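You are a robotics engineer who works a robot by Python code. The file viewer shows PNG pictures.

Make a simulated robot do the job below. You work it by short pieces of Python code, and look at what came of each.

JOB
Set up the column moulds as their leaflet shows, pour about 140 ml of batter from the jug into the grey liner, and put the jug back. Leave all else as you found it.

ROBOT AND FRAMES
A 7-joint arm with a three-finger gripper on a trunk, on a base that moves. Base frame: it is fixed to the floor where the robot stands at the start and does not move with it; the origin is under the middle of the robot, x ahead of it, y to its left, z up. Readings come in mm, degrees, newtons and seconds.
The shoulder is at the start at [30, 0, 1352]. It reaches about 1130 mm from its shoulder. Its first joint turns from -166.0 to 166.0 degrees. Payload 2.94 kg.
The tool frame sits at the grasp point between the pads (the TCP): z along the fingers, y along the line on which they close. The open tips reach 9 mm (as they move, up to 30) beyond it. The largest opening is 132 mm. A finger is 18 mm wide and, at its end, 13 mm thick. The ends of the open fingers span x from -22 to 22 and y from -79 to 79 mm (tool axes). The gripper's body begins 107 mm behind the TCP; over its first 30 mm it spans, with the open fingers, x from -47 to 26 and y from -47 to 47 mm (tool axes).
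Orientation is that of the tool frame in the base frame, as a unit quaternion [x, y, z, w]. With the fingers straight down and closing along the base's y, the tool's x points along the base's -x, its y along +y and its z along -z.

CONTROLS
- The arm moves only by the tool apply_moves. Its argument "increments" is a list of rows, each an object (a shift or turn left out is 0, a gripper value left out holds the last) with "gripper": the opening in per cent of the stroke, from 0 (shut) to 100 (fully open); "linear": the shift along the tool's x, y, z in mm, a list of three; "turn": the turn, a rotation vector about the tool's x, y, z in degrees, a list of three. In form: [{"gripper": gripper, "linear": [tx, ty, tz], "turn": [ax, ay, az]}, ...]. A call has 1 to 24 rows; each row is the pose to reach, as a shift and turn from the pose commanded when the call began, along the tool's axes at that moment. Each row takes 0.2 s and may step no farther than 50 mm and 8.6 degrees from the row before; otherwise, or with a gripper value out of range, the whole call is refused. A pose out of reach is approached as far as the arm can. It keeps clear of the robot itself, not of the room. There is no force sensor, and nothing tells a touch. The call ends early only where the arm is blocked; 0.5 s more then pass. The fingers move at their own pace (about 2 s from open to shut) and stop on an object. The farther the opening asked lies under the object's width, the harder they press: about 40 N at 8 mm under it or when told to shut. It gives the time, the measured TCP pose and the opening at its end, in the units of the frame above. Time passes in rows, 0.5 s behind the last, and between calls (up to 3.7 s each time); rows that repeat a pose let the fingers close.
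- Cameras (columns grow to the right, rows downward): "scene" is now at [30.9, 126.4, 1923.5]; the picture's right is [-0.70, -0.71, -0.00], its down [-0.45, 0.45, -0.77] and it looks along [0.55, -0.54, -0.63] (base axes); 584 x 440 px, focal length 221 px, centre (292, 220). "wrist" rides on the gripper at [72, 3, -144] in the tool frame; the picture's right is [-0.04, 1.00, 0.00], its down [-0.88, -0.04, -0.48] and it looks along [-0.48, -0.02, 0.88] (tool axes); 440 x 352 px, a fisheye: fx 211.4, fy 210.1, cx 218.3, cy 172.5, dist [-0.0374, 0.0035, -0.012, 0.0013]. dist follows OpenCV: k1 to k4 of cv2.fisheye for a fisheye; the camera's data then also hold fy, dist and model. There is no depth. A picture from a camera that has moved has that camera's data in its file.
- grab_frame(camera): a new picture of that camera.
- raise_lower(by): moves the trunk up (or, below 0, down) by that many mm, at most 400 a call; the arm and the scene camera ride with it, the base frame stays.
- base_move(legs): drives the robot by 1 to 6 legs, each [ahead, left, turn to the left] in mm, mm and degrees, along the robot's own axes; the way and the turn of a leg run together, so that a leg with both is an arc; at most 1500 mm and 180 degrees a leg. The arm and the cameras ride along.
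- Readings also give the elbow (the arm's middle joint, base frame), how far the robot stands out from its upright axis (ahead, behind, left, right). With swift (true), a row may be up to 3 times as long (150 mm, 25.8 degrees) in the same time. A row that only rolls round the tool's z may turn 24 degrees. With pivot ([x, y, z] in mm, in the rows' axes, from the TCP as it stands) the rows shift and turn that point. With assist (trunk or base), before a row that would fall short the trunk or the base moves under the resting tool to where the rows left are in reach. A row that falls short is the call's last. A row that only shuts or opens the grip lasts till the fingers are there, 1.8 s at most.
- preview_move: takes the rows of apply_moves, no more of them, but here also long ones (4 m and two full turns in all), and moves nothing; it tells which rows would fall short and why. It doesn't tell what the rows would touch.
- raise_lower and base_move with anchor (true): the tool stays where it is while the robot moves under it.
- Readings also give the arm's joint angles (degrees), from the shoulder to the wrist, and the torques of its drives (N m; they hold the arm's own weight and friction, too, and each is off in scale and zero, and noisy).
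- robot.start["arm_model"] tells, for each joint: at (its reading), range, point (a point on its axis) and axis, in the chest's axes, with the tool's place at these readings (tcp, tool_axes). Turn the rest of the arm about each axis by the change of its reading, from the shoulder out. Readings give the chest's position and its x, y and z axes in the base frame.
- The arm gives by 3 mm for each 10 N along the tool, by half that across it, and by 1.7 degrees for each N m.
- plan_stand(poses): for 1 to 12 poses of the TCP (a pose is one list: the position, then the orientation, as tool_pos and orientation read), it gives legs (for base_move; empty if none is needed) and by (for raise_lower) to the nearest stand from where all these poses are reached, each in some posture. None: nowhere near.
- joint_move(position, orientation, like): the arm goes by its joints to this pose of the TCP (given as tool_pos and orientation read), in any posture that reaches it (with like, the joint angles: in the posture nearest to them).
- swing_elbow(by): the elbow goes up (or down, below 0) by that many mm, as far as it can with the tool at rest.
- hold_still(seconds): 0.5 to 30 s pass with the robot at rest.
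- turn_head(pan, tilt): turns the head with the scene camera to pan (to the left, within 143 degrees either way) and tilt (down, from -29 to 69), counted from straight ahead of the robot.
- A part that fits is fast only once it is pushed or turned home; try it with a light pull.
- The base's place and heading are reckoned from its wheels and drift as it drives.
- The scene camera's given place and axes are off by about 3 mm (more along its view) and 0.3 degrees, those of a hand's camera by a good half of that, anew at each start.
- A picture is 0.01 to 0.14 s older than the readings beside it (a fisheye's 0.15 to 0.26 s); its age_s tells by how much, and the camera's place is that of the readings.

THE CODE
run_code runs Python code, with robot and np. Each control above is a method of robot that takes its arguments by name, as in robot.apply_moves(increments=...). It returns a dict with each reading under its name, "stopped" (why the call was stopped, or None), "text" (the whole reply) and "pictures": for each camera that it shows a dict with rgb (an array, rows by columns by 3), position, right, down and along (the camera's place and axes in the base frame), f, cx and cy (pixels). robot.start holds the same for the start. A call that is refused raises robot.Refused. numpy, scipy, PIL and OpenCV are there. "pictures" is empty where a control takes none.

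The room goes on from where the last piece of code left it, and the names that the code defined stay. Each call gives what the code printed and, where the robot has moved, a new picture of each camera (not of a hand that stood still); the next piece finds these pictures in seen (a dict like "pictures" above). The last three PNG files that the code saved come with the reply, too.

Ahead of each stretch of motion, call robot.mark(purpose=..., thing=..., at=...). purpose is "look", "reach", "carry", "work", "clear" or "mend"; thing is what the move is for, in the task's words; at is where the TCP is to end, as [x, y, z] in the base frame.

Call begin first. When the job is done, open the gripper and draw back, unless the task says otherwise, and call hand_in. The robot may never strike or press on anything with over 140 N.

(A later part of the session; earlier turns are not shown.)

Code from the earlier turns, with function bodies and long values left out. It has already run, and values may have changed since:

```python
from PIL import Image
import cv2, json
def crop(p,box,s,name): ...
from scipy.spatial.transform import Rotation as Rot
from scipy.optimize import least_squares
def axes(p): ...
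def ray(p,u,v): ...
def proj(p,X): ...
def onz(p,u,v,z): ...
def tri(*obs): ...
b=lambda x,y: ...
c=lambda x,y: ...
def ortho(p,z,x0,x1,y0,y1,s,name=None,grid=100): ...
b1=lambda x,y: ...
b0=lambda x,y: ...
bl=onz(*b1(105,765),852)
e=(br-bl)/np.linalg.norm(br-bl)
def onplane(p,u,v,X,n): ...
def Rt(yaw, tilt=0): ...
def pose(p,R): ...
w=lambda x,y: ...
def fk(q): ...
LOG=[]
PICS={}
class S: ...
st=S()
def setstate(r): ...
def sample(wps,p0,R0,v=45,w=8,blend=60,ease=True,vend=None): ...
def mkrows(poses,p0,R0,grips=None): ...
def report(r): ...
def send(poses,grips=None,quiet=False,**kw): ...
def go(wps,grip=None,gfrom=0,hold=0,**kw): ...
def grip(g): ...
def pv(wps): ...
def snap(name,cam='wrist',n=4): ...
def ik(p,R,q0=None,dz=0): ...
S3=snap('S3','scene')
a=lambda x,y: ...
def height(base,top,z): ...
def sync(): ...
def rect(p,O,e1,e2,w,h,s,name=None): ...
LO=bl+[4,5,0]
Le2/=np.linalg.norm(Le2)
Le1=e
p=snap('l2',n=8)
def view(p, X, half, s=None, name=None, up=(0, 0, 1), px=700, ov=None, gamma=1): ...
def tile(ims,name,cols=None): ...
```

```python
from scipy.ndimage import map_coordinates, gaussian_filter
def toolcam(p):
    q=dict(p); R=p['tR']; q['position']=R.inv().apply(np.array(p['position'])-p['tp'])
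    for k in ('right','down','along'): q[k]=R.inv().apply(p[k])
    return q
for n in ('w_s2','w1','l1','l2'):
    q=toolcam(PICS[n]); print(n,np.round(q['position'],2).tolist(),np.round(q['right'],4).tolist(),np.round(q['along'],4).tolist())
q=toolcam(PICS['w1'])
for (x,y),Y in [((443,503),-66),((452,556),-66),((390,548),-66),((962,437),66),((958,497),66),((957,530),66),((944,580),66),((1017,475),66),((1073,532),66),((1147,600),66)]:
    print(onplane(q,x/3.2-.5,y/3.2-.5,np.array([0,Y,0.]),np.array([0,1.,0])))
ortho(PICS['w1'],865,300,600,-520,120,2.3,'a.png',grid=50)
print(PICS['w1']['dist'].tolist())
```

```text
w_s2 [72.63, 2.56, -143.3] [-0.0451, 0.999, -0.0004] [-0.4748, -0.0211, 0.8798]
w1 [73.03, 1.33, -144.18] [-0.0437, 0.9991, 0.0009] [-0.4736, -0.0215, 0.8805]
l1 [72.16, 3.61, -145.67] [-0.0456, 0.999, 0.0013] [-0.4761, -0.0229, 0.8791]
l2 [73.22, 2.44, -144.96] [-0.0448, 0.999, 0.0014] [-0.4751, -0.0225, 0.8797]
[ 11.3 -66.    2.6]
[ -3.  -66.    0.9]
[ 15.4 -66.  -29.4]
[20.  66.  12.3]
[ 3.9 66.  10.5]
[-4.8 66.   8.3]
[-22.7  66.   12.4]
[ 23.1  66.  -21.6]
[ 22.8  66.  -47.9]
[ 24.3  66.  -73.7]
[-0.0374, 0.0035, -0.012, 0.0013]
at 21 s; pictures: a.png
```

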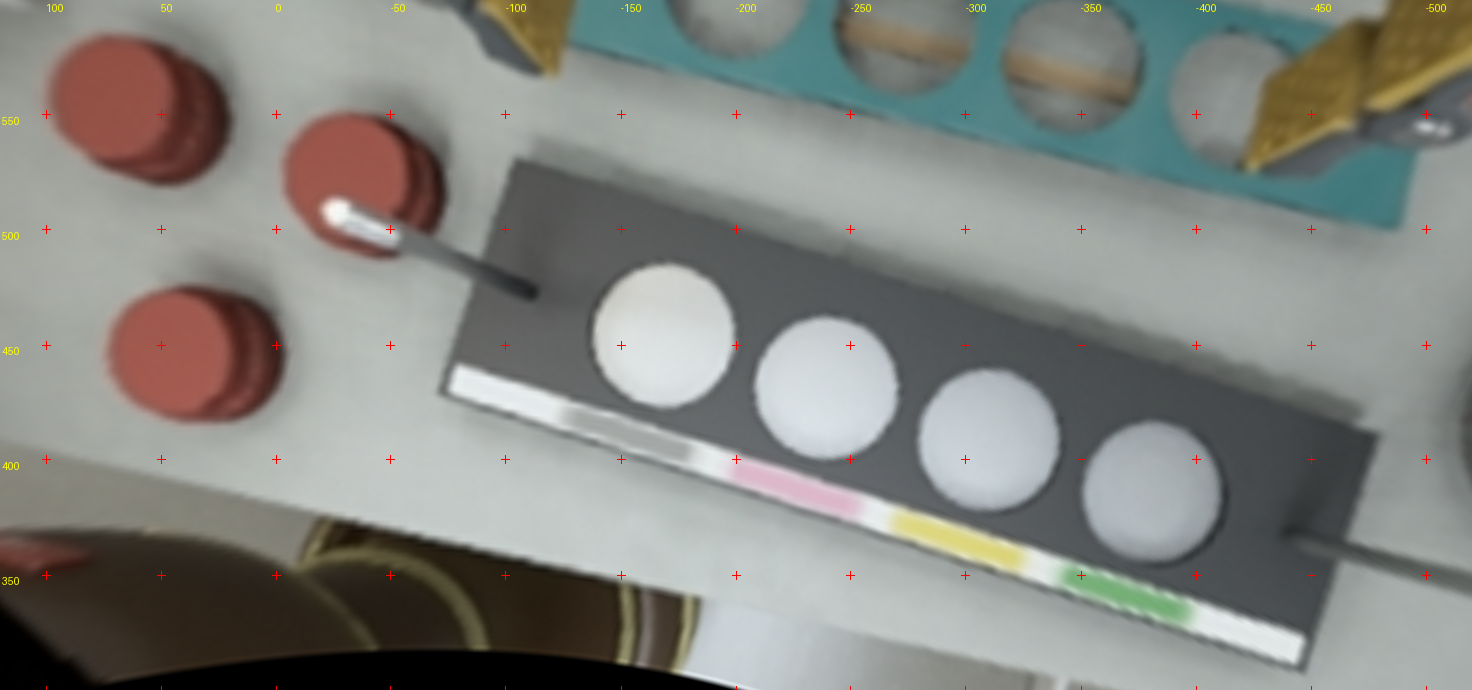

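```python
def prep(p):
    if 'F' not in p: p['F']=[gaussian_filter(p['rgb'][...,k].astype(float),.5) for k in range(3)]
    return p['F']
def samp(p,uv):
    off=0 if 'dist' in p else .5
    return np.stack([map_coordinates(F,[uv[...,1]-off,uv[...,0]-off],order=3,mode='nearest') for F in prep(p)],-1)
def circ(c,r,a0=0,a1=360,n=48,R=None):
    t=np.radians(np.linspace(a0,a1,n,endpoint=(a1-a0)<360)); P=np.c_[r*np.cos(t),r*np.sin(t),0*t]; T=np.c_[-np.sin(t),np.cos(t),0*t]
    if R is not None: P=R.apply(P); T=R.apply(T)
    return P+np.array(c,float),T
def seg(a,b,n=12):
    a=np.array(a,float);b=np.array(b,float); t=np.linspace(0,1,n)[:,None]
    return a+(b-a)*t,np.tile((b-a)/np.linalg.norm(b-a),(n,1))
def sil(p,a,b,r,side,n=12):
    a=np.array(a,float);b=np.array(b,float); ax=(b-a)/np.linalg.norm(b-a); d=np.array(p['position'])-a; d=d-ax*(d@ax); L=np.linalg.norm(d); d/=L
    o=r*(d*r/L+side*np.sqrt(max(0,1-(r/L)**2))*np.cross(ax,d)); return seg(a+o,b+o,n)
def az(p,c): return np.degrees(np.arctan2(p['position'][1]-c[1],p['position'][0]-c[0]))
def cat(*cs): return np.vstack([c[0] for c in cs]),np.vstack([c[1] for c in cs])
def findedges(p,P,T,rng=3,thr=4,wt=None,mask=None):
    uv=proj(p,P); t=proj(p,P+.3*T)-uv; t/=np.linalg.norm(t,axis=1)[:,None]+1e-12; n=np.c_[-t[:,1],t[:,0]]
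    s=np.arange(-rng-.5,rng+.51,.125); G=uv[:,None]+s[None,:,None]*n[:,None]
    I=(samp(p,G)+samp(p,G+.7*t[:,None])+samp(p,G-.7*t[:,None]))/3
    D=(I[:,8:]-I[:,:-8]); s=s[4:-4]
    g=np.linalg.norm(D,axis=2)/1.732 if wt is None else np.maximum(0,D@np.array(wt,float))
    k=np.argmax(g*np.exp(-.5*(s/(1.3*rng))**2),1); idx=np.arange(len(k))
    for _ in range(6):
        kp=np.minimum(k+1,len(s)-1);km=np.maximum(k-1,0); k=np.where(g[idx,kp]>g[idx,k],kp,np.where(g[idx,km]>g[idx,k],km,k))
    ok=(g[idx,k]>thr)&(k>0)&(k<len(s)-1); E=uv+s[k][:,None]*n
    H,Wd=p['rgb'].shape[:2]; ok&=(E[:,0]>2)&(E[:,0]<Wd-3)&(E[:,1]>2)&(E[:,1]<H-3)
    if 'dist' in p: ok&=np.hypot(E[:,0]-p['cx'],E[:,1]-p['cy'])<212
    if mask is not None: ok&=mask(E)
    return E,n,ok
def fit(model,x0,rngs=(4,2.5,1.5,1.5),prior=None,thr=4,verbose=True):
    # model(x) -> list of (pic,(P,T)[,opts])
    x=np.array(x0,float)
    for rg in rngs:
        M=model(x); obs=[findedges(m[0],*m[1],rng=rg,**dict(dict(thr=thr),**(m[2] if len(m)>2 else {}))) for m in M]
        def f(x):
            r=[(((proj(m[0],m[1][0])-E)*n).sum(1))[ok] for m,(E,n,ok) in zip(model(x),obs)]
            r=np.concatenate(r); r=np.sign(r)*np.sqrt(np.log1p((r/(.25*rg))**2))*.25*rg/.4
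            return r if prior is None else np.r_[r,prior(x)]
        s=least_squares(f,x,x_scale='jac'); x=s.x
    rr=np.concatenate([(((proj(m[0],m[1][0])-E)*n).sum(1))[ok] for m,(E,n,ok) in zip(model(x),obs)])
    sd=np.sqrt(np.diag(np.linalg.pinv(s.jac.T@s.jac)))
    if verbose: print('fit',np.round(x,2).tolist(),'sd',np.round(sd,2).tolist(),'n',len(rr),'/',sum(len(o[2]) for o in obs),'med',round(float(np.median(abs(rr))),2))
    return x
def ovl(M,p): return [m[1][0] for m in M if m[0]['rgb'] is p['rgb']]
def plugcurves(p,x,y,zt,zb,rt,rb):
    a=az(p,(x,y)); return [(p,circ([x,y,zt],rt,n=40)),(p,circ([x,y,zb],rb,a-70,a+70,16))]
w1=PICS['w1']
for c0 in ([446,29],[550,55]):
    m=lambda x:plugcurves(w1,x[0],x[1],x[2],850,x[3],x[4])
    x=fit(m,c0+[878,26,29])
tile([view(w1,[x[0],x[1],865],45,ov=ovl(m(x),w1))],'a.png')
print(onz(S3,266.5,231.5,878),onz(PICS['l2'],279,4,878))
g=robot.grab_frame(camera='wrist'); print(g['text'],g['pictures']['wrist']['position'],PICS['l2']['position'])
```

```text
fit [446.05, 36.29, 877.34, 25.92, 29.93] sd [0.24, 1.03, 1.28, 0.2, 0.78] n 54 / 56 med 0.12
fit [553.07, 60.39, 877.59, 26.05, 29.54] sd [0.51, 1.05, 1.2, 0.22, 0.85] n 54 / 56 med 0.11
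[865.  370.3 878. ] [865.6 367.  878. ]
taken [ 825.4  298.  1149.9] [ 825.4  298.  1149.9]
at 21 s; pictures: a.png
```

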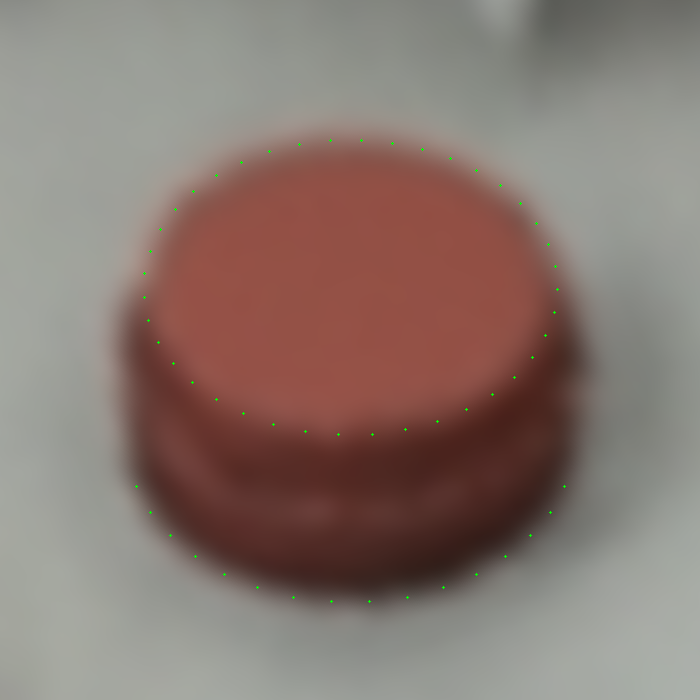

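```python
robot.mark(purpose="reach",thing="plug",at=[866,368,880])
go([([866,368,950],Rt(-13))],grip=62)
p=snap('pa'); crop(p,(0,0,440,352),3.2,'a.png')
```

```text
t 22.2 pos [863.7 366.4 946.6] err [-2.3 -1.6 -3.4] rot err [-0.46, 0.05, 0.03] grip 81.8 stop None 
  q [-26.4, 32.6, 29.5, 66.6, -0.6, 51.0, 26.6] tau [-0.1, -25.25, -35.37, -9.93, -0.04, -0.09, -0.04] trunk 285.0
at 22 s; pictures: scene, wrist, a.png
```

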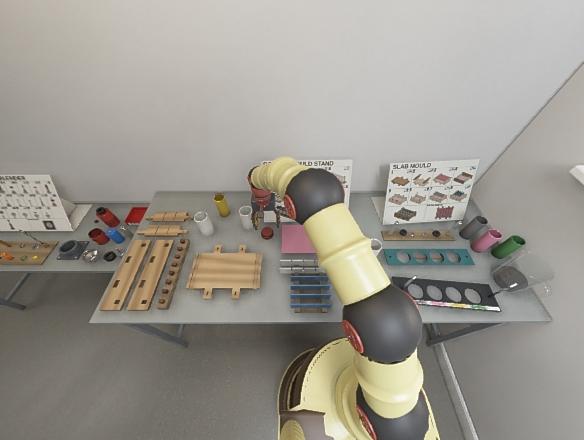

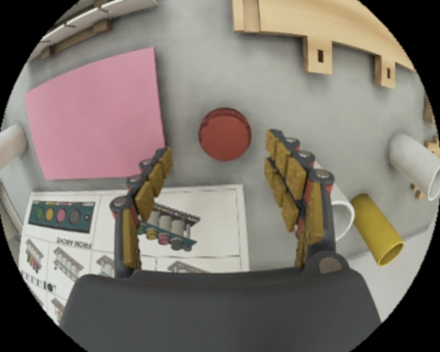

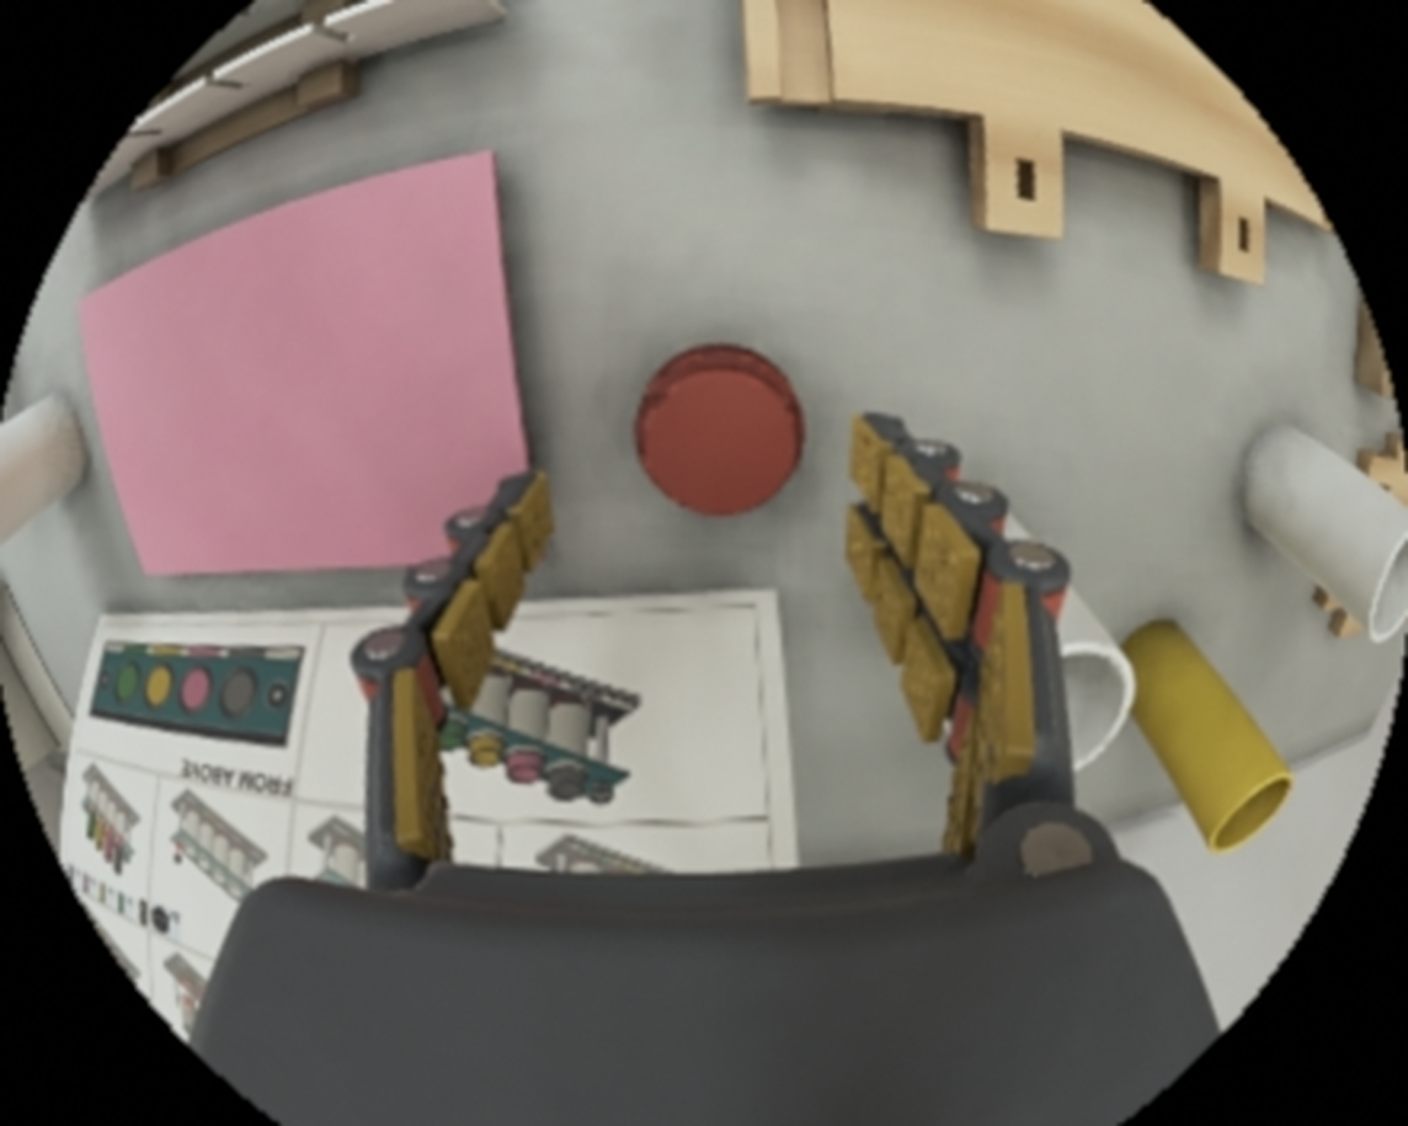

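```python
for cp,cR,r in LOG:
    C=Rot.from_matrix(np.array(r['chest axes']).T); t,Q,_=fk(r['joint angles'])
    print(cp,'meas-cmd',np.array(r['tool_pos'])-cp,'fk-meas',C.apply(t)+r['chest position']-np.array(r['tool_pos']),'chest',r['chest position'],np.round(C.as_euler('xyz',degrees=True),2).tolist(),r['robot x, y, heading'])
CAMP=np.array([72.5,2.7,-144.4]); 
_A=np.mean([axes(toolcam(PICS[n])) for n in ('w_s2','w1','l1','l2','pa')],0); u_,s_,v_=np.linalg.svd(_A); CAMR=Rot.from_matrix(u_@v_)
for n in ('w1','l1','l2','pa'):
    p=PICS[n]; Rc=Rot.from_matrix(axes(p))*CAMR.inv()
    print(n,'cam-derived tool - cmd',p['position']-Rc.apply(CAMP)-p['cp'],np.round(np.degrees((Rc*p['cR'].inv()).as_rotvec()),2).tolist())
p=PICS['pa']; q=toolcam(p)
for (x,y),Y in [((543,473),-41),((553,525),-41),((853,420),41),((851,478),41),((848,505),41),((847,560),41)]:
    print(onplane(q,x/3.2-.5,y/3.2-.5,np.array([0,Y,0.]),np.array([0,1.,0])))
# pink mat corners and leaflet corner from several views
l1,l2=PICS['l1'],PICS['l2']
print(tri((p,148/3.2-.5,575/3.2-.5),(l1,199.5,26),(l2,70.5,60)))
print(tri((p,777/3.2-.5,590/3.2-.5),(l2,287,48.5)))
m=lambda x:[(p,circ([x[0],x[1],x[2]+28],26,n=40)),(p,circ([x[0],x[1],x[2]],x[3],az(p,x)-55,az(p,x)+55,16)),(l2,circ([x[0],x[1],x[2]+28],26,-40,90,n=20))]
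x=fit(m,[866,368,850,30])
tile([view(p,[x[0],x[1],865],45,ov=ovl(m(x),p)),view(l2,[x[0],x[1],865],45,ov=ovl(m(x),l2))],'a.png')
```

```text
[ 490. -255. 1060.] meas-cmd [2.9 2.4 2. ] fk-meas [-0.3 -0.3  0.8] chest [163.1, 210.0, 1189.5] [0.09, 0.18, -13.04] [158.3, 216.5, -13.0]
[ 915.   66. 1050.] meas-cmd [-1.6 -4.6 -2.3] fk-meas [0.7 3.3 1.8] chest [166.9, 213.2, 1189.7] [-0.06, 0.3, -13.04] [158.2, 216.5, -13.0]
[ 950.  272. 1050.] meas-cmd [-0.2 -2.7 -0.5] fk-meas [ 0.3  3.7 -1.7] chest [168.0, 216.6, 1189.3] [-0.16, 0.31, -13.04] [158.2, 216.4, -13.0]
[866. 368. 950.] meas-cmd [-2.3 -1.6 -3.4] fk-meas [1.  0.3 1.8] chest [167.4, 215.4, 1190.0] [-0.2, 0.32, -13.04] [158.2, 216.4, -13.0]
w1 cam-derived tool - cmd [1.9 1.3 1.7] [0.12, 0.07, 0.09]
l1 cam-derived tool - cmd [-1.5 -3.8 -0.8] [-0.19, -0.01, 0.01]
l2 cam-derived tool - cmd [-1.1 -2.9 -0.3] [-0.4, 0.06, -0.13]
pa cam-derived tool - cmd [-2.5 -4.4 -3.1] [-0.43, 0.08, 0.03]
[ 15.  -41.    5.9]
[ -0.2 -41.    8. ]
[15.3 41.  37.9]
[-2.6 41.  37.5]
[-12.5  41.   39.7]
[-29.9  41.   36.4]
(array([845.3,  55.4, 864.7]), [array([-0.7,  0.2]), array([-0.5, -0.7]), array([1.2, 0.1])])
(array([940.5, 374. , 857.4]), [array([0.5, 0.5]), array([-0.4, -0.4])])
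fit [866.64, 368.66, 850.67, 29.93] sd [0.26, 0.13, 0.7, 0.19] n 60 / 76 med 0.17
at 22 s; pictures: a.png
```

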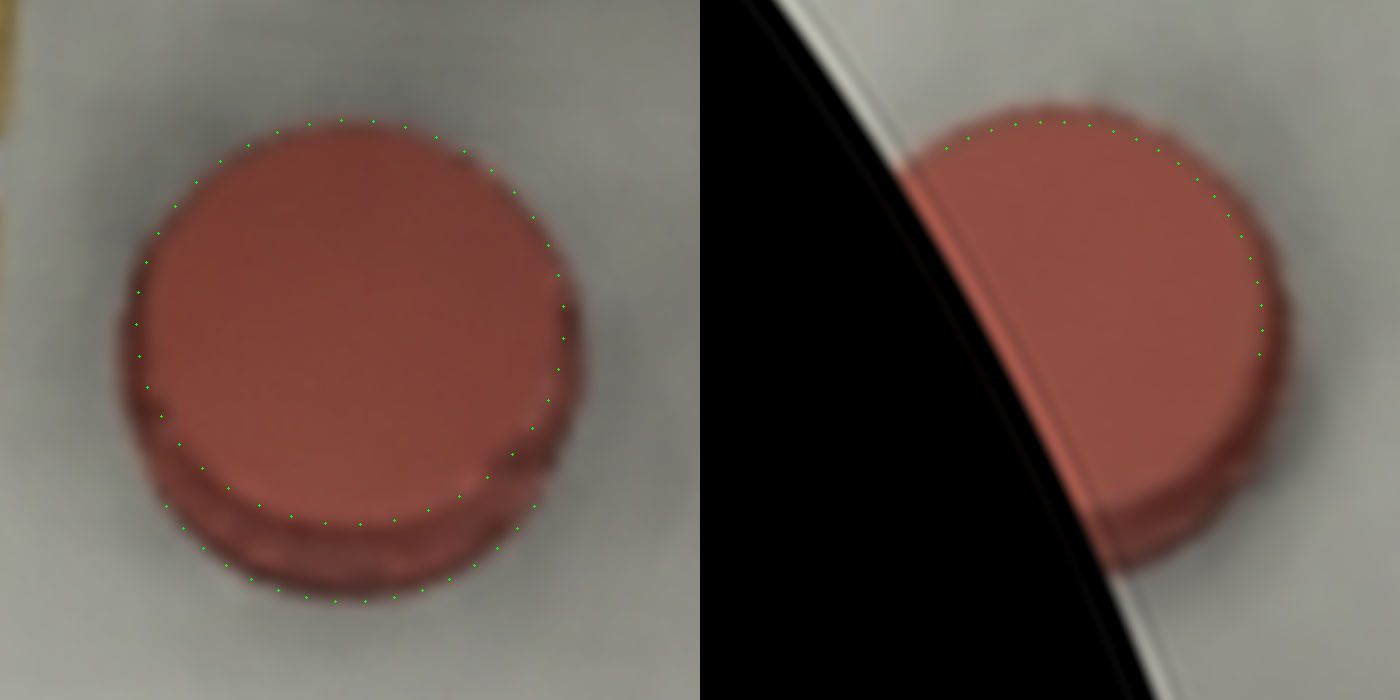

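```python
CAMP=np.array([72.5,3.5,-144.4])
def withpose(p,tp,tR):
    prep(p); q=dict(p); q['position']=np.array(tp)+tR.apply(CAMP); A=(tR*CAMR).as_matrix(); q['right'],q['down'],q['along']=A[:,0],A[:,1],A[:,2]; return q
def rel(p):
    # camera placed by the commanded position, with the measured attitude
    Rm=Rot.concatenate([Rot.from_matrix(axes(p))*CAMR.inv(),p['tR']]).mean(); return withpose(p,p['cp'],Rm)
def intool(p): return withpose(p,np.zeros(3),Rot.identity())
q=rel(PICS['pa'])
m=lambda x:[(q,circ([x[0],x[1],x[2]+28],26,n=40)),(q,circ([x[0],x[1],x[2]],30,az(q,x)-55,az(q,x)+55,16))]
x=fit(m,[869,373,853],prior=lambda x:[(x[2]-853.5)/2])
go([([x[0],x[1],915],Rt(-13),10),([x[0],x[1],x[2]+34.5],Rt(-13))],v=30)
grip(36)
p=snap('pa_g'); crop(p,(110,80,330,280),5,'a.png')
```

```text
fit [869.44, 373.75, 853.55] sd [0.19, 0.14, 0.6] n 51 / 56 med 0.13
t 23.3 pos [868.1 369.7 884.3] err [-1.3 -4.1 -3.7] rot err [-0.34, 0.04, 0.03] grip 81.8 stop None 
  q [-26.6, 38.0, 30.8, 64.3, -0.5, 46.7, 26.9] tau [-0.08, -25.35, -35.01, -9.31, -0.06, -0.07, -0.09] trunk 285.0
t 24.7 pos [868.2 369.7 884.1] err [-1.2 -4.1 -3.9] rot err [-0.44, 0.17, 0.03] grip 58.7 stop None 
  q [-26.7, 38.1, 30.8, 64.2, -0.5, 46.8, 27.0] tau [-0.27, -25.52, -35.1, -8.98, -0.21, 0.03, -0.04] trunk 285.0
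at 25 s; pictures: scene, wrist, a.png
```

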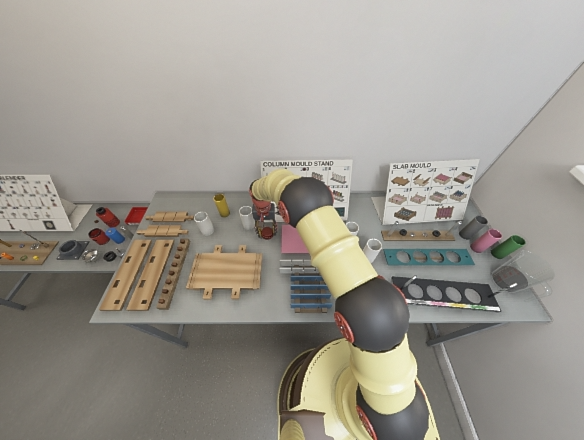

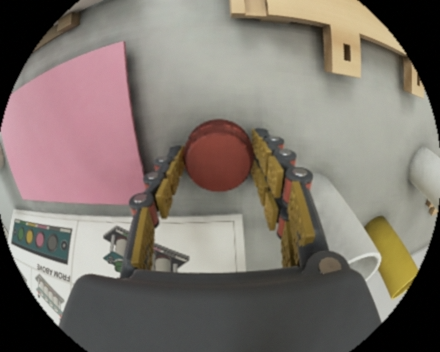

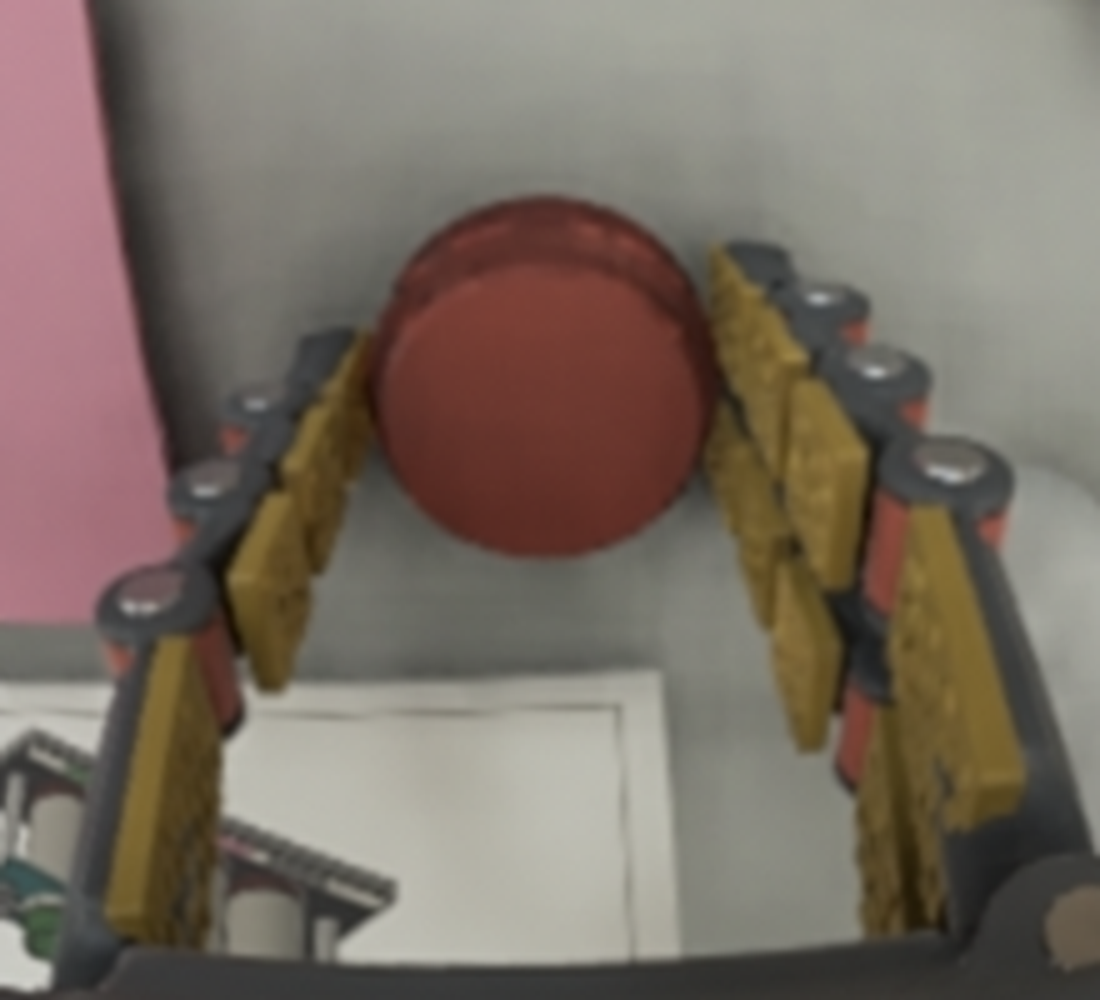

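```python
def standpt(s,a,b=0,z=0):
    # a: along the stand to the right, b: away from the robot
    h=np.radians(s[3]); return np.array([s[0]+a*np.sin(h)+b*np.cos(h),s[1]-a*np.cos(h)+b*np.sin(h),s[2]+z])
G=dict(pitch=74,rh=31.5,L=197,bf=-52,bb=55,rod=172,rodh=126)
def standcurves(p,s,G,holes=(0,1,2,3),edges='fblr'):
    M=[]
    for i in holes:
        c=standpt(s,(i-1.5)*G['pitch']); M.append((p,circ(c,G['rh'],n=32)))
    L=G['L']
    if 'f' in edges: M.append((p,seg(standpt(s,-L+8,G['bf']),standpt(s,L-8,G['bf']),24)))
    if 'b' in edges: M.append((p,seg(standpt(s,-L+8,G['bb']),standpt(s,L-8,G['bb']),24)))
    if 'l' in edges: M.append((p,seg(standpt(s,-L,G['bf']+20),standpt(s,-L,G['bb']-5),10)))
    if 'r' in edges: M.append((p,seg(standpt(s,L,G['bf']+20),standpt(s,L,G['bb']-5),10)))
    return M
w1=PICS['w1']
def mk(x): return dict(G,pitch=x[4],rh=x[5],L=x[6],bb=x[7])
m=lambda x:standcurves(w1,x[:4],mk(x),edges='blr')+standcurves(S3,x[:4]+np.r_[x[8:10],0,0],mk(x),edges='blr')+standcurves(PICS['w_s2'],x[:4],mk(x),holes=(),edges='lr')
x=fit(m,[420,-275,865,-17.6,74,31,197,55,2,-3],rngs=(2.5,2,1.5),prior=lambda x:np.r_[x[8:10]/2])
SP=x[:4].copy(); G=mk(x)
tile([view(w1,standpt(SP,-110),110,ov=ovl(m(x),w1),up=(1,0,0)),view(w1,standpt(SP,110),110,ov=ovl(m(x),w1),up=(1,0,0))],'a.png')
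q=intool(PICS['pa_g'])
m=lambda x:[(q,circ([x[0],x[1],x[2]],x[3],n=40)),(q,circ([x[0],x[1],x[2]+28],x[4],-50,50,16))]
x=fit(m,[0,0,6.5,26,30],prior=lambda x:[(x[2]-6.5)/.5])
```

```text
fit [420.14, -274.24, 867.66, -17.79, 73.63, 30.03, 196.05, 54.84, -0.16, 4.45] sd [0.1, 0.14, 1.0, 0.06, 0.22, 0.11, 0.54, 0.25, 0.29, 0.67] n 354 / 364 med 0.24
fit [-1.05, -0.07, 6.51, 26.33, 30.07] sd [0.26, 0.1, 0.5, 0.11, 0.17] n 53 / 56 med 0.13
at 25 s; pictures: a.png
```

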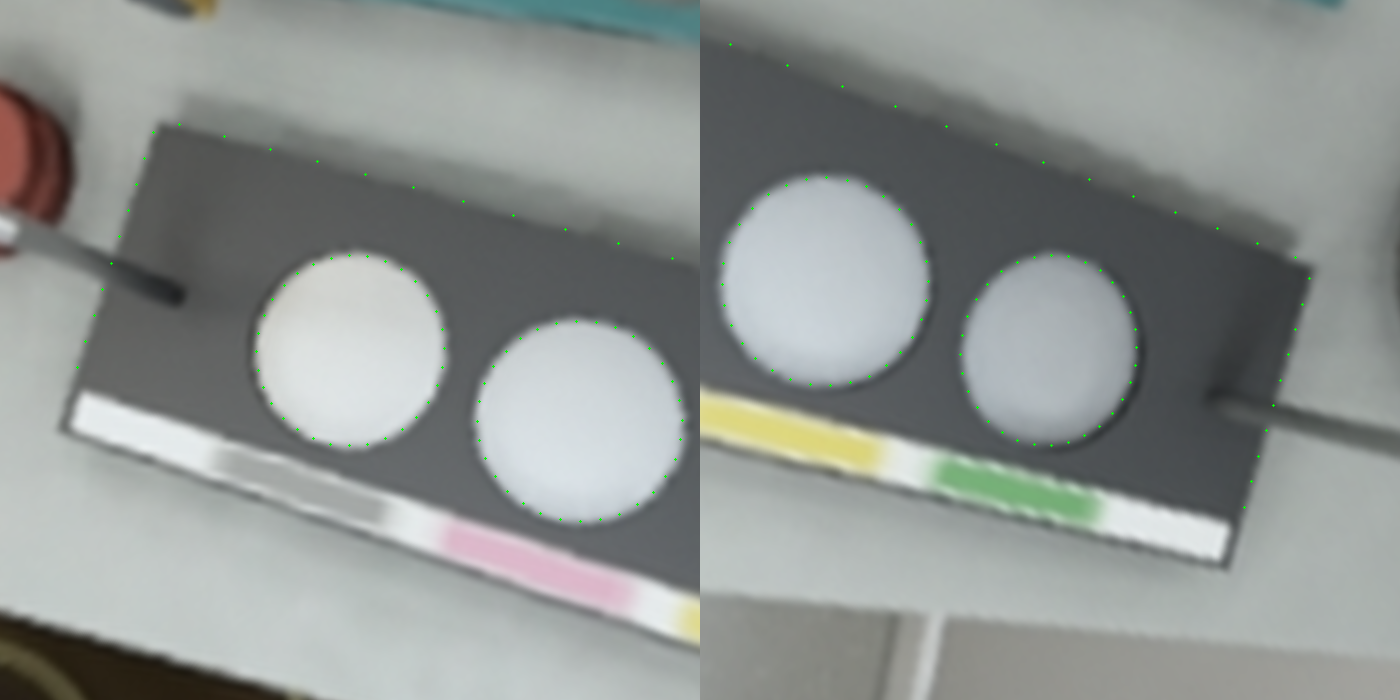

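```python
YS=SP[3]-90
H=[standpt(SP,(i-1.5)*74) for i in range(4)]; print(H)
robot.mark(purpose="carry",thing="plug",at=[H[3][0],H[3][1],897])
wps=[([860,365,985],Rt(-16),70),([700,90,1035],Rt(-55),150),([450,-290,1035],Rt(YS+8),80),([H[3][0],H[3][1],945],Rt(YS))]
pv(wps)
go(wps)
p=snap('h4'); crop(p,(0,0,440,352),3.2,'a.png')
```

```text
[array([ 454.1, -168.5,  867.7]), array([ 431.4, -239. ,  867.7]), array([ 408.8, -309.5,  867.7]), array([ 386.2, -379.9,  867.7])]
every row is in reach
t 30.7 pos [ 384.1 -382.3  948.5] err [-2.1 -2.4  3.5] rot err [-0.04, 0.25, -0.03] grip 58.7 stop None 
  q [58.7, 22.8, 34.0, 78.6, -0.3, 44.4, 36.3] tau [-0.27, -22.34, -34.23, -9.01, -0.05, -0.08, -0.07] trunk 285.0
at 31 s; pictures: scene, wrist, a.png
```

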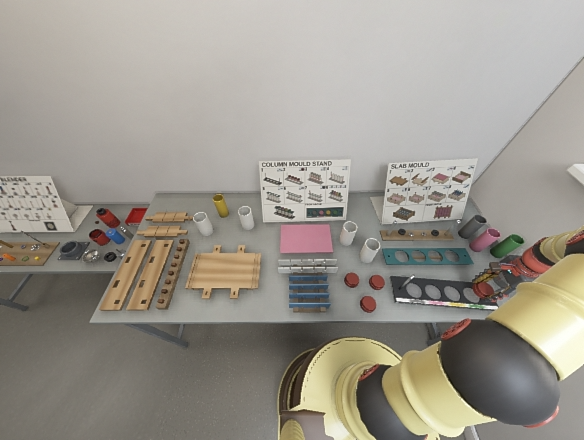

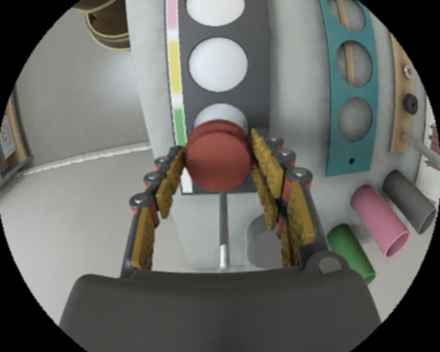

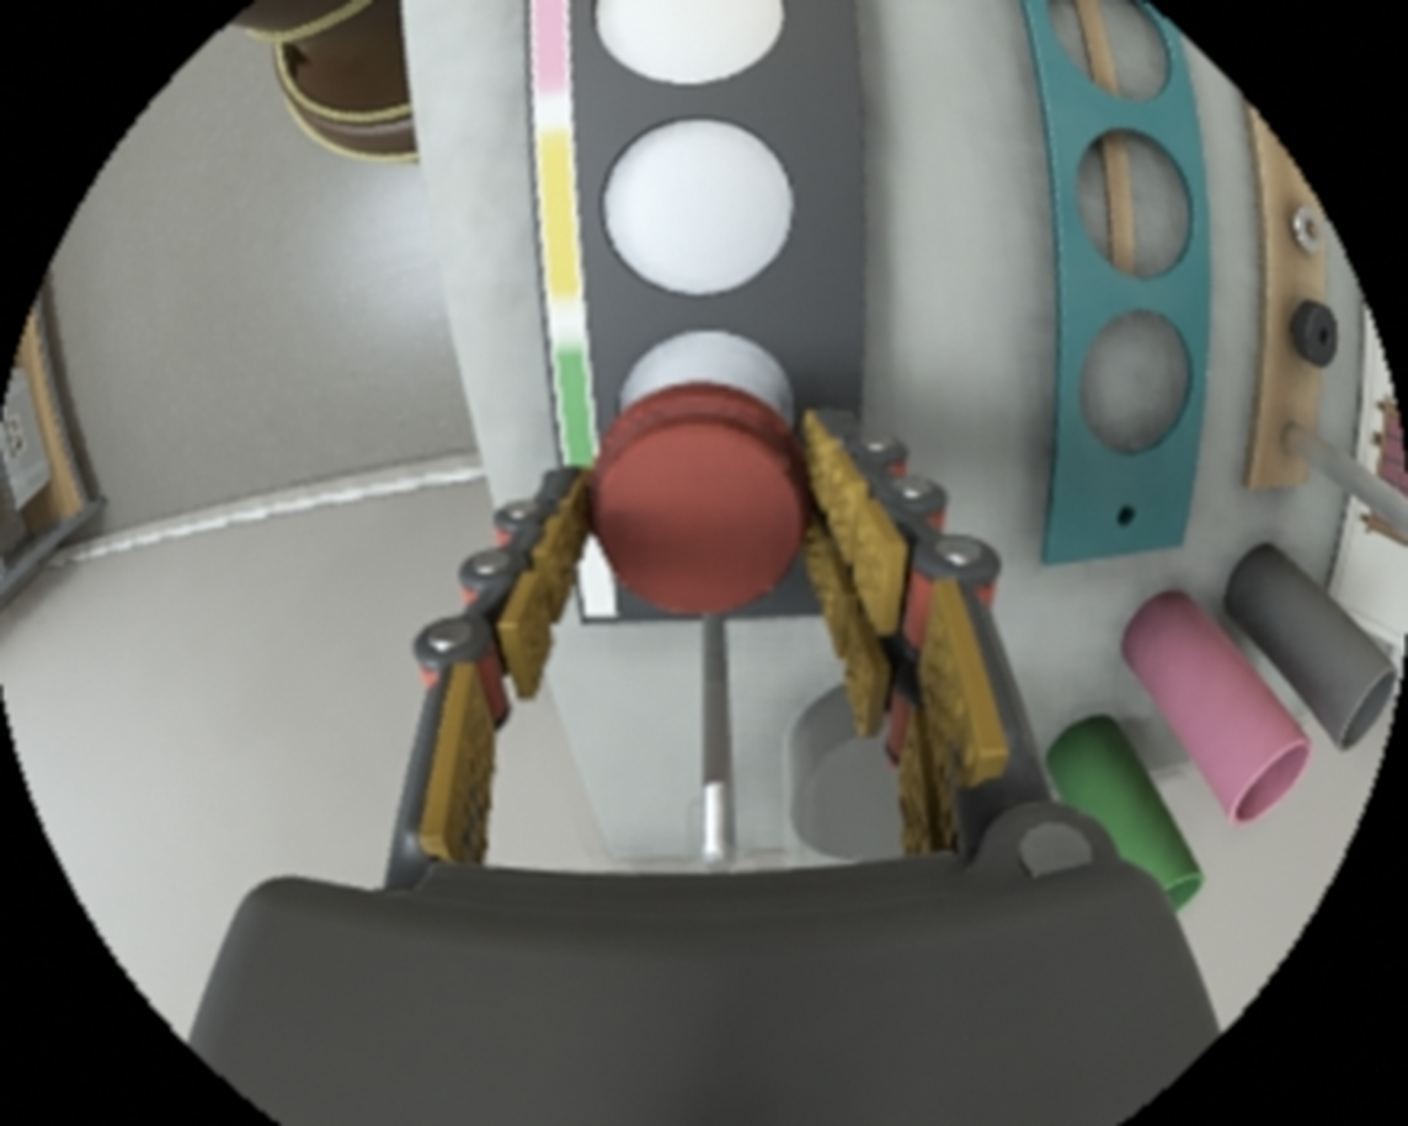

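```python
def best(p):
    # best estimate of the true camera pose from the readings
    Rc=Rot.from_matrix(axes(p))*CAMR.inv(); Rm=Rot.concatenate([Rc,p['tR']]).mean()
    tp=(np.array(p['position'])-Rc.apply([72.3,2.8,-144.2])+p['tp'])/2
    return withpose(p,tp,Rm)
def holecurve(p,c,r,dep,a0=0,a1=360,n=40):
    P,T=circ(c,r,a0,a1,n); d=P-np.array(p['position']); far=((P-c)[:,:2]*d[:,:2]).sum(1)>0
    P[far,2]-=dep; return P,T
def shifted(p,d,rv=(0,0,0)):
    prep(p); q=dict(p); q['position']=np.array(p['position'])+d
    R=Rot.from_rotvec(np.radians(rv))
    for k in ('right','down','along'): q[k]=R.apply(np.array(p[k],float))
    return q
bw,bh=best(PICS['w1']),best(PICS['h4'])
def m(x):
    s=x[:4]; pit,r,dep,L,bb=x[4:9]; h=shifted(bh,x[9:12],x[12:15]); hd=s[3]
    M=[(bw,holecurve(bw,standpt(s,(i-1.5)*pit),r,dep)) for i in range(4)]
    M+=[(h,holecurve(h,standpt(s,-.5*pit),r,dep,hd-190,hd+10,24)),(h,holecurve(h,standpt(s,.5*pit),r,dep)),(h,holecurve(h,standpt(s,1.5*pit),r,dep,hd+25,hd+155,18))]
    M+=[(bw,seg(standpt(s,-L+8,bb),standpt(s,L-8,bb),24)),(bw,seg(standpt(s,-L,-30),standpt(s,-L,50),10)),(bw,seg(standpt(s,L,-30),standpt(s,L,50),10))]
    M+=[(h,seg(standpt(s,-30,bb),standpt(s,100,bb),14)),(h,seg(standpt(s,L,25),standpt(s,L,42),4)),(h,seg(standpt(s,L,-36),standpt(s,L,-22),4))]
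    return M
x=fit(m,list(SP)+[74,31,2,197,55,0,0,0,0,0,0],prior=lambda x:np.r_[x[9:12]/2,x[12:15]/.2])
tile([view(bh,standpt(x,74),90,ov=ovl(m(x),bh),up=(1,0,0)),view(bw,standpt(x,110),60,up=(1,0,0),gamma=.6)],'a.png')
XS=x.copy()
print(bh['position']-rel(PICS['h4'])['position'])
```

```text
fit [420.8, -273.49, 866.2, -17.86, 74.86, 31.05, 5.63, 197.16, 55.12, -1.34, 0.5, -0.2, -0.12, 0.1, 0.13] sd [0.09, 0.58, 4.93, 0.05, 1.09, 0.46, 0.96, 2.88, 0.82, 0.73, 1.26, 1.66, 0.15, 0.17, 0.09] n 305 / 308 med 0.12
[-1.7 -3.3  3.3]
at 31 s; pictures: a.png
```

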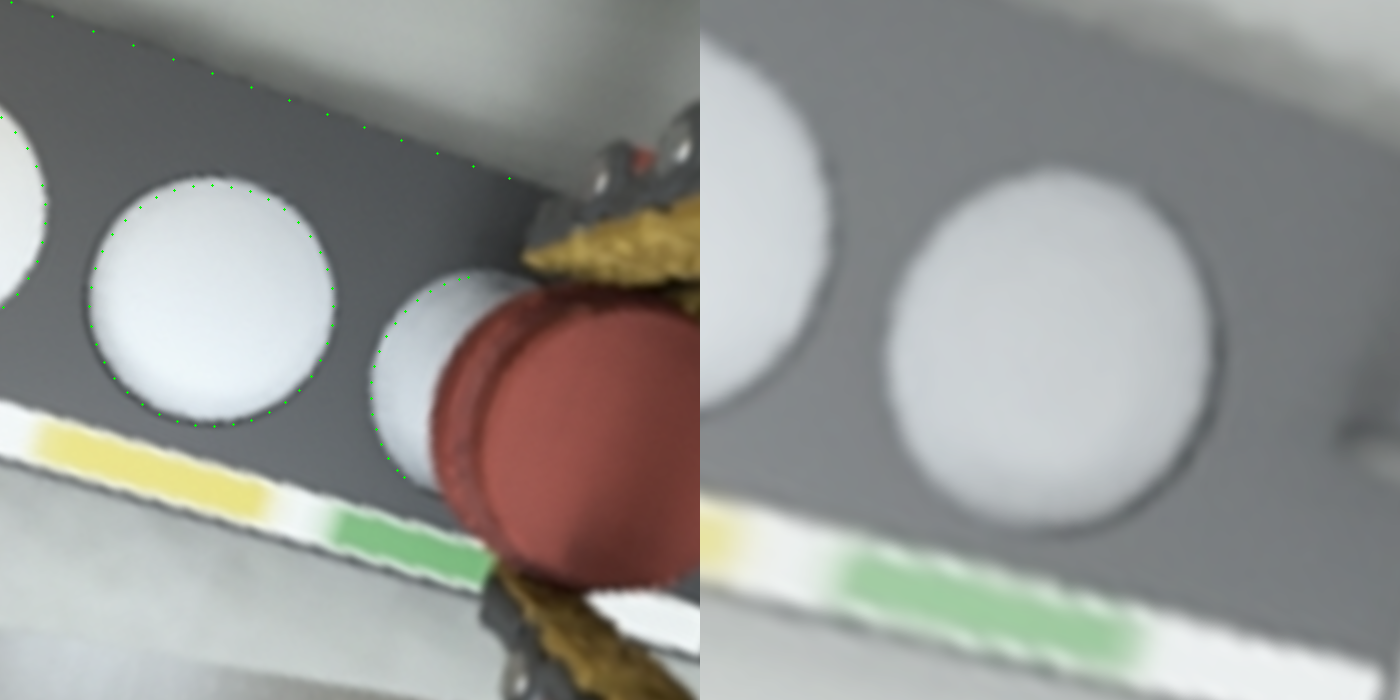

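```python
G.update(pitch=75,rh=31.1,dep=5.6,L=197.5,bb=55.2)
def m4(q,s,a4=(25,155)):
    hd=s[3]; pit=G['pitch']; r=G['rh']; dep=G['dep']
    M=[(q,holecurve(q,standpt(s,-.5*pit),r,dep,hd-170,hd-10,24)),(q,holecurve(q,standpt(s,.5*pit),r,dep))]
    if a4: M+=[(q,holecurve(q,standpt(s,1.5*pit),r,dep,hd+a4[0],hd+a4[1],18))]
    return M+[(q,seg(standpt(s,-20,G['bb']),standpt(s,90,G['bb']),14))]
q=rel(PICS['h4']); s=fit(lambda s:m4(q,s),XS[:4]+[2,3,-3,0])
def plug_inhand(p,zt=6.5):
    q=intool(p)
    return fit(lambda x:[(q,circ([x[0],x[1],x[2]],26.3,n=40)),(q,circ([x[0],x[1],x[2]+28],30.05,-50,50,16))],[0,0,zt],prior=lambda x:[(x[2]-zt)/.7])
o=plug_inhand(PICS['h4'])
T=standpt(s,112.5)-Rt(YS).apply([o[0],o[1],o[2]+28]); print(T)
go([(T+[0,0,8],Rt(YS))],v=25)
p=snap('h4b'); crop(p,(130,0,310,220),5,'a.png')
```

```text
fit [424.42, -270.15, 862.94, -17.99] sd [0.08, 0.07, 0.34, 0.08] n 96 / 96 med 0.12
fit [-1.23, -0.2, 7.03] sd [0.14, 0.11, 0.36] n 52 / 56 med 0.13
[ 390.2 -376.   898. ]
t 31.8 pos [ 388.3 -377.7  906.9] err [-1.9 -1.7  0.9] rot err [0.05, 0.32, -0.03] grip 58.7 stop None 
  q [58.1, 25.6, 35.6, 78.1, -0.3, 40.6, 36.8] tau [-0.25, -23.13, -34.94, -8.83, -0.02, -0.06, -0.07] trunk 285.0
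at 32 s; pictures: scene, wrist, a.png
```

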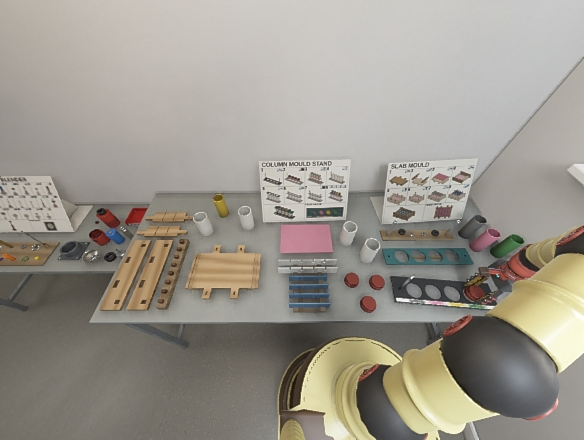

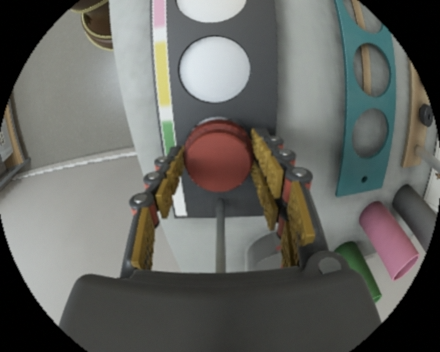

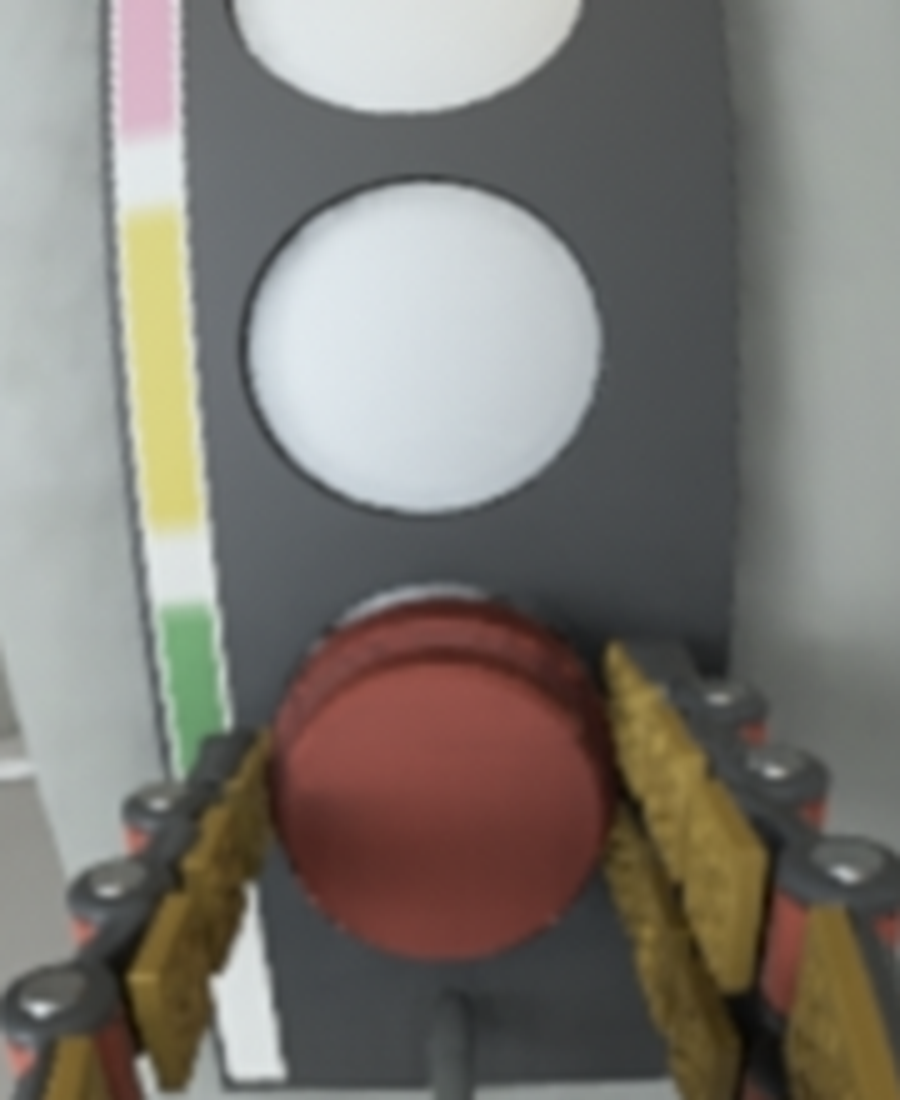

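```python
q=rel(PICS['h4b']); mm=lambda s:m4(q,s,None)+[(q,seg(standpt(s,G['L'],-15),standpt(s,G['L'],25),10))]
s2=fit(lambda s:m4(q,s,None),s); s3=fit(mm,s)
o=plug_inhand(PICS['h4b'])
Rm=Rot.from_matrix(axes(q))*CAMR.inv()
for ss in (s2,s3): print(standpt(ss,112.5)-(st.cp+Rm.apply([o[0],o[1],o[2]+28])))
view(q,standpt(s2,80),70,ov=ovl(m4(q,s2),q),up=(1,0,0),name='a.png',px=1000);
```

```text
fit [423.91, -270.45, 864.8, -18.01] sd [0.07, 0.07, 0.28, 0.1] n 77 / 78 med 0.12
fit [423.91, -270.44, 864.76, -18.01] sd [0.07, 0.07, 0.19, 0.09] n 86 / 88 med 0.12
fit [-1.22, -0.11, 6.94] sd [0.14, 0.12, 0.35] n 55 / 56 med 0.22
[-0.5 -0.3 -6.2]
[-0.5 -0.2 -6.3]
at 32 s; pictures: a.png
```

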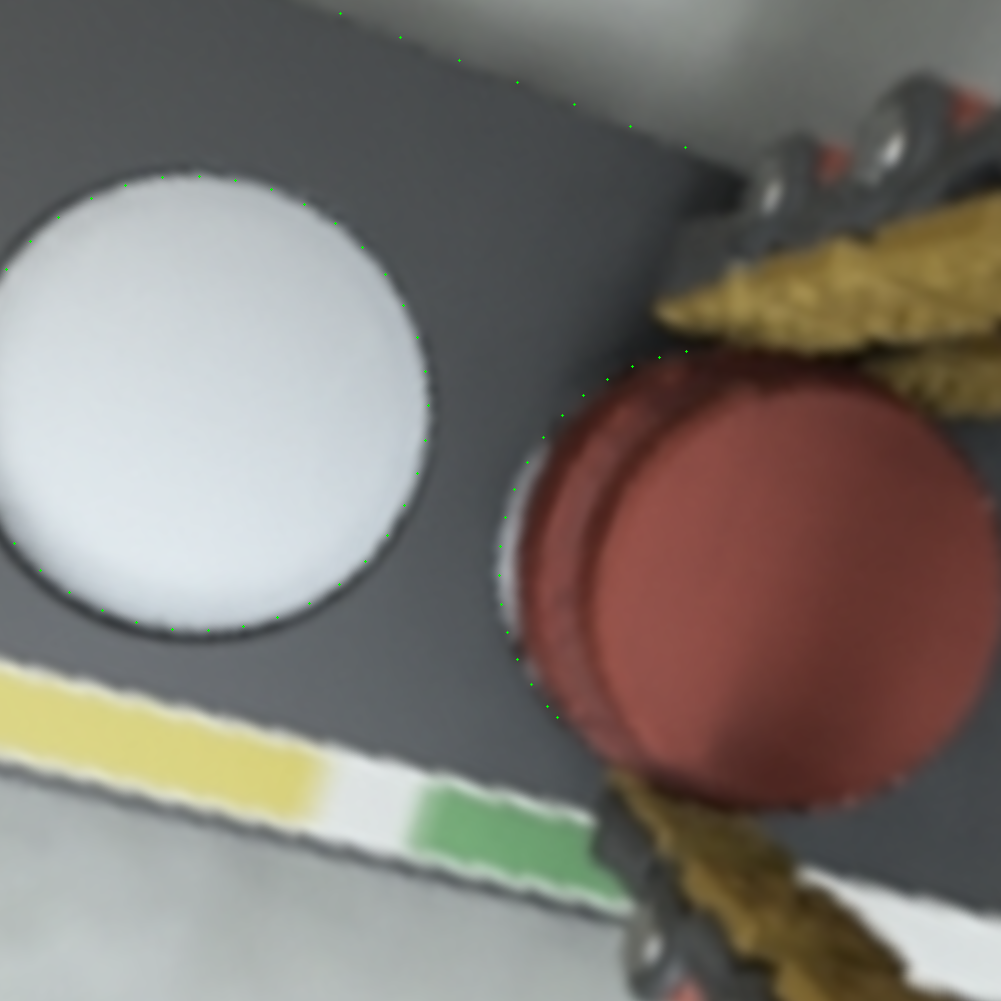

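```python
go([(st.cp+[-.5,-.25,-13],Rt(YS))],v=7,ease=False)
p=snap('h4c'); q=rel(p); s3=fit(mm,s2); o=plug_inhand(p)
Rm=Rot.from_matrix(axes(q))*CAMR.inv(); print(standpt(s3,112.5)-(st.cp+Rm.apply([o[0],o[1],o[2]+28])))
view(q,standpt(s3,80),70,up=(1,0,0),name='a.png',px=900);
```

```text
t 32.5 pos [ 387.9 -379.   898.2] err [-1.8 -2.7  5.2] rot err [-0.07, 0.09, 0.13] grip 58.7 stop None 
  q [58.3, 26.4, 35.9, 77.6, -0.1, 39.8, 36.4] tau [0.24, -19.29, -29.45, -6.82, -0.09, -0.3, 0.03] trunk 285.0
fit [424.12, -271.04, 861.15, -17.86] sd [0.07, 0.07, 0.17, 0.1] n 83 / 88 med 0.12
fit [-1.18, -0.19, 6.88] sd [0.15, 0.12, 0.35] n 55 / 56 med 0.23
[ 0.4 -0.7  3.1]
at 33 s; pictures: scene, wrist, a.png
```

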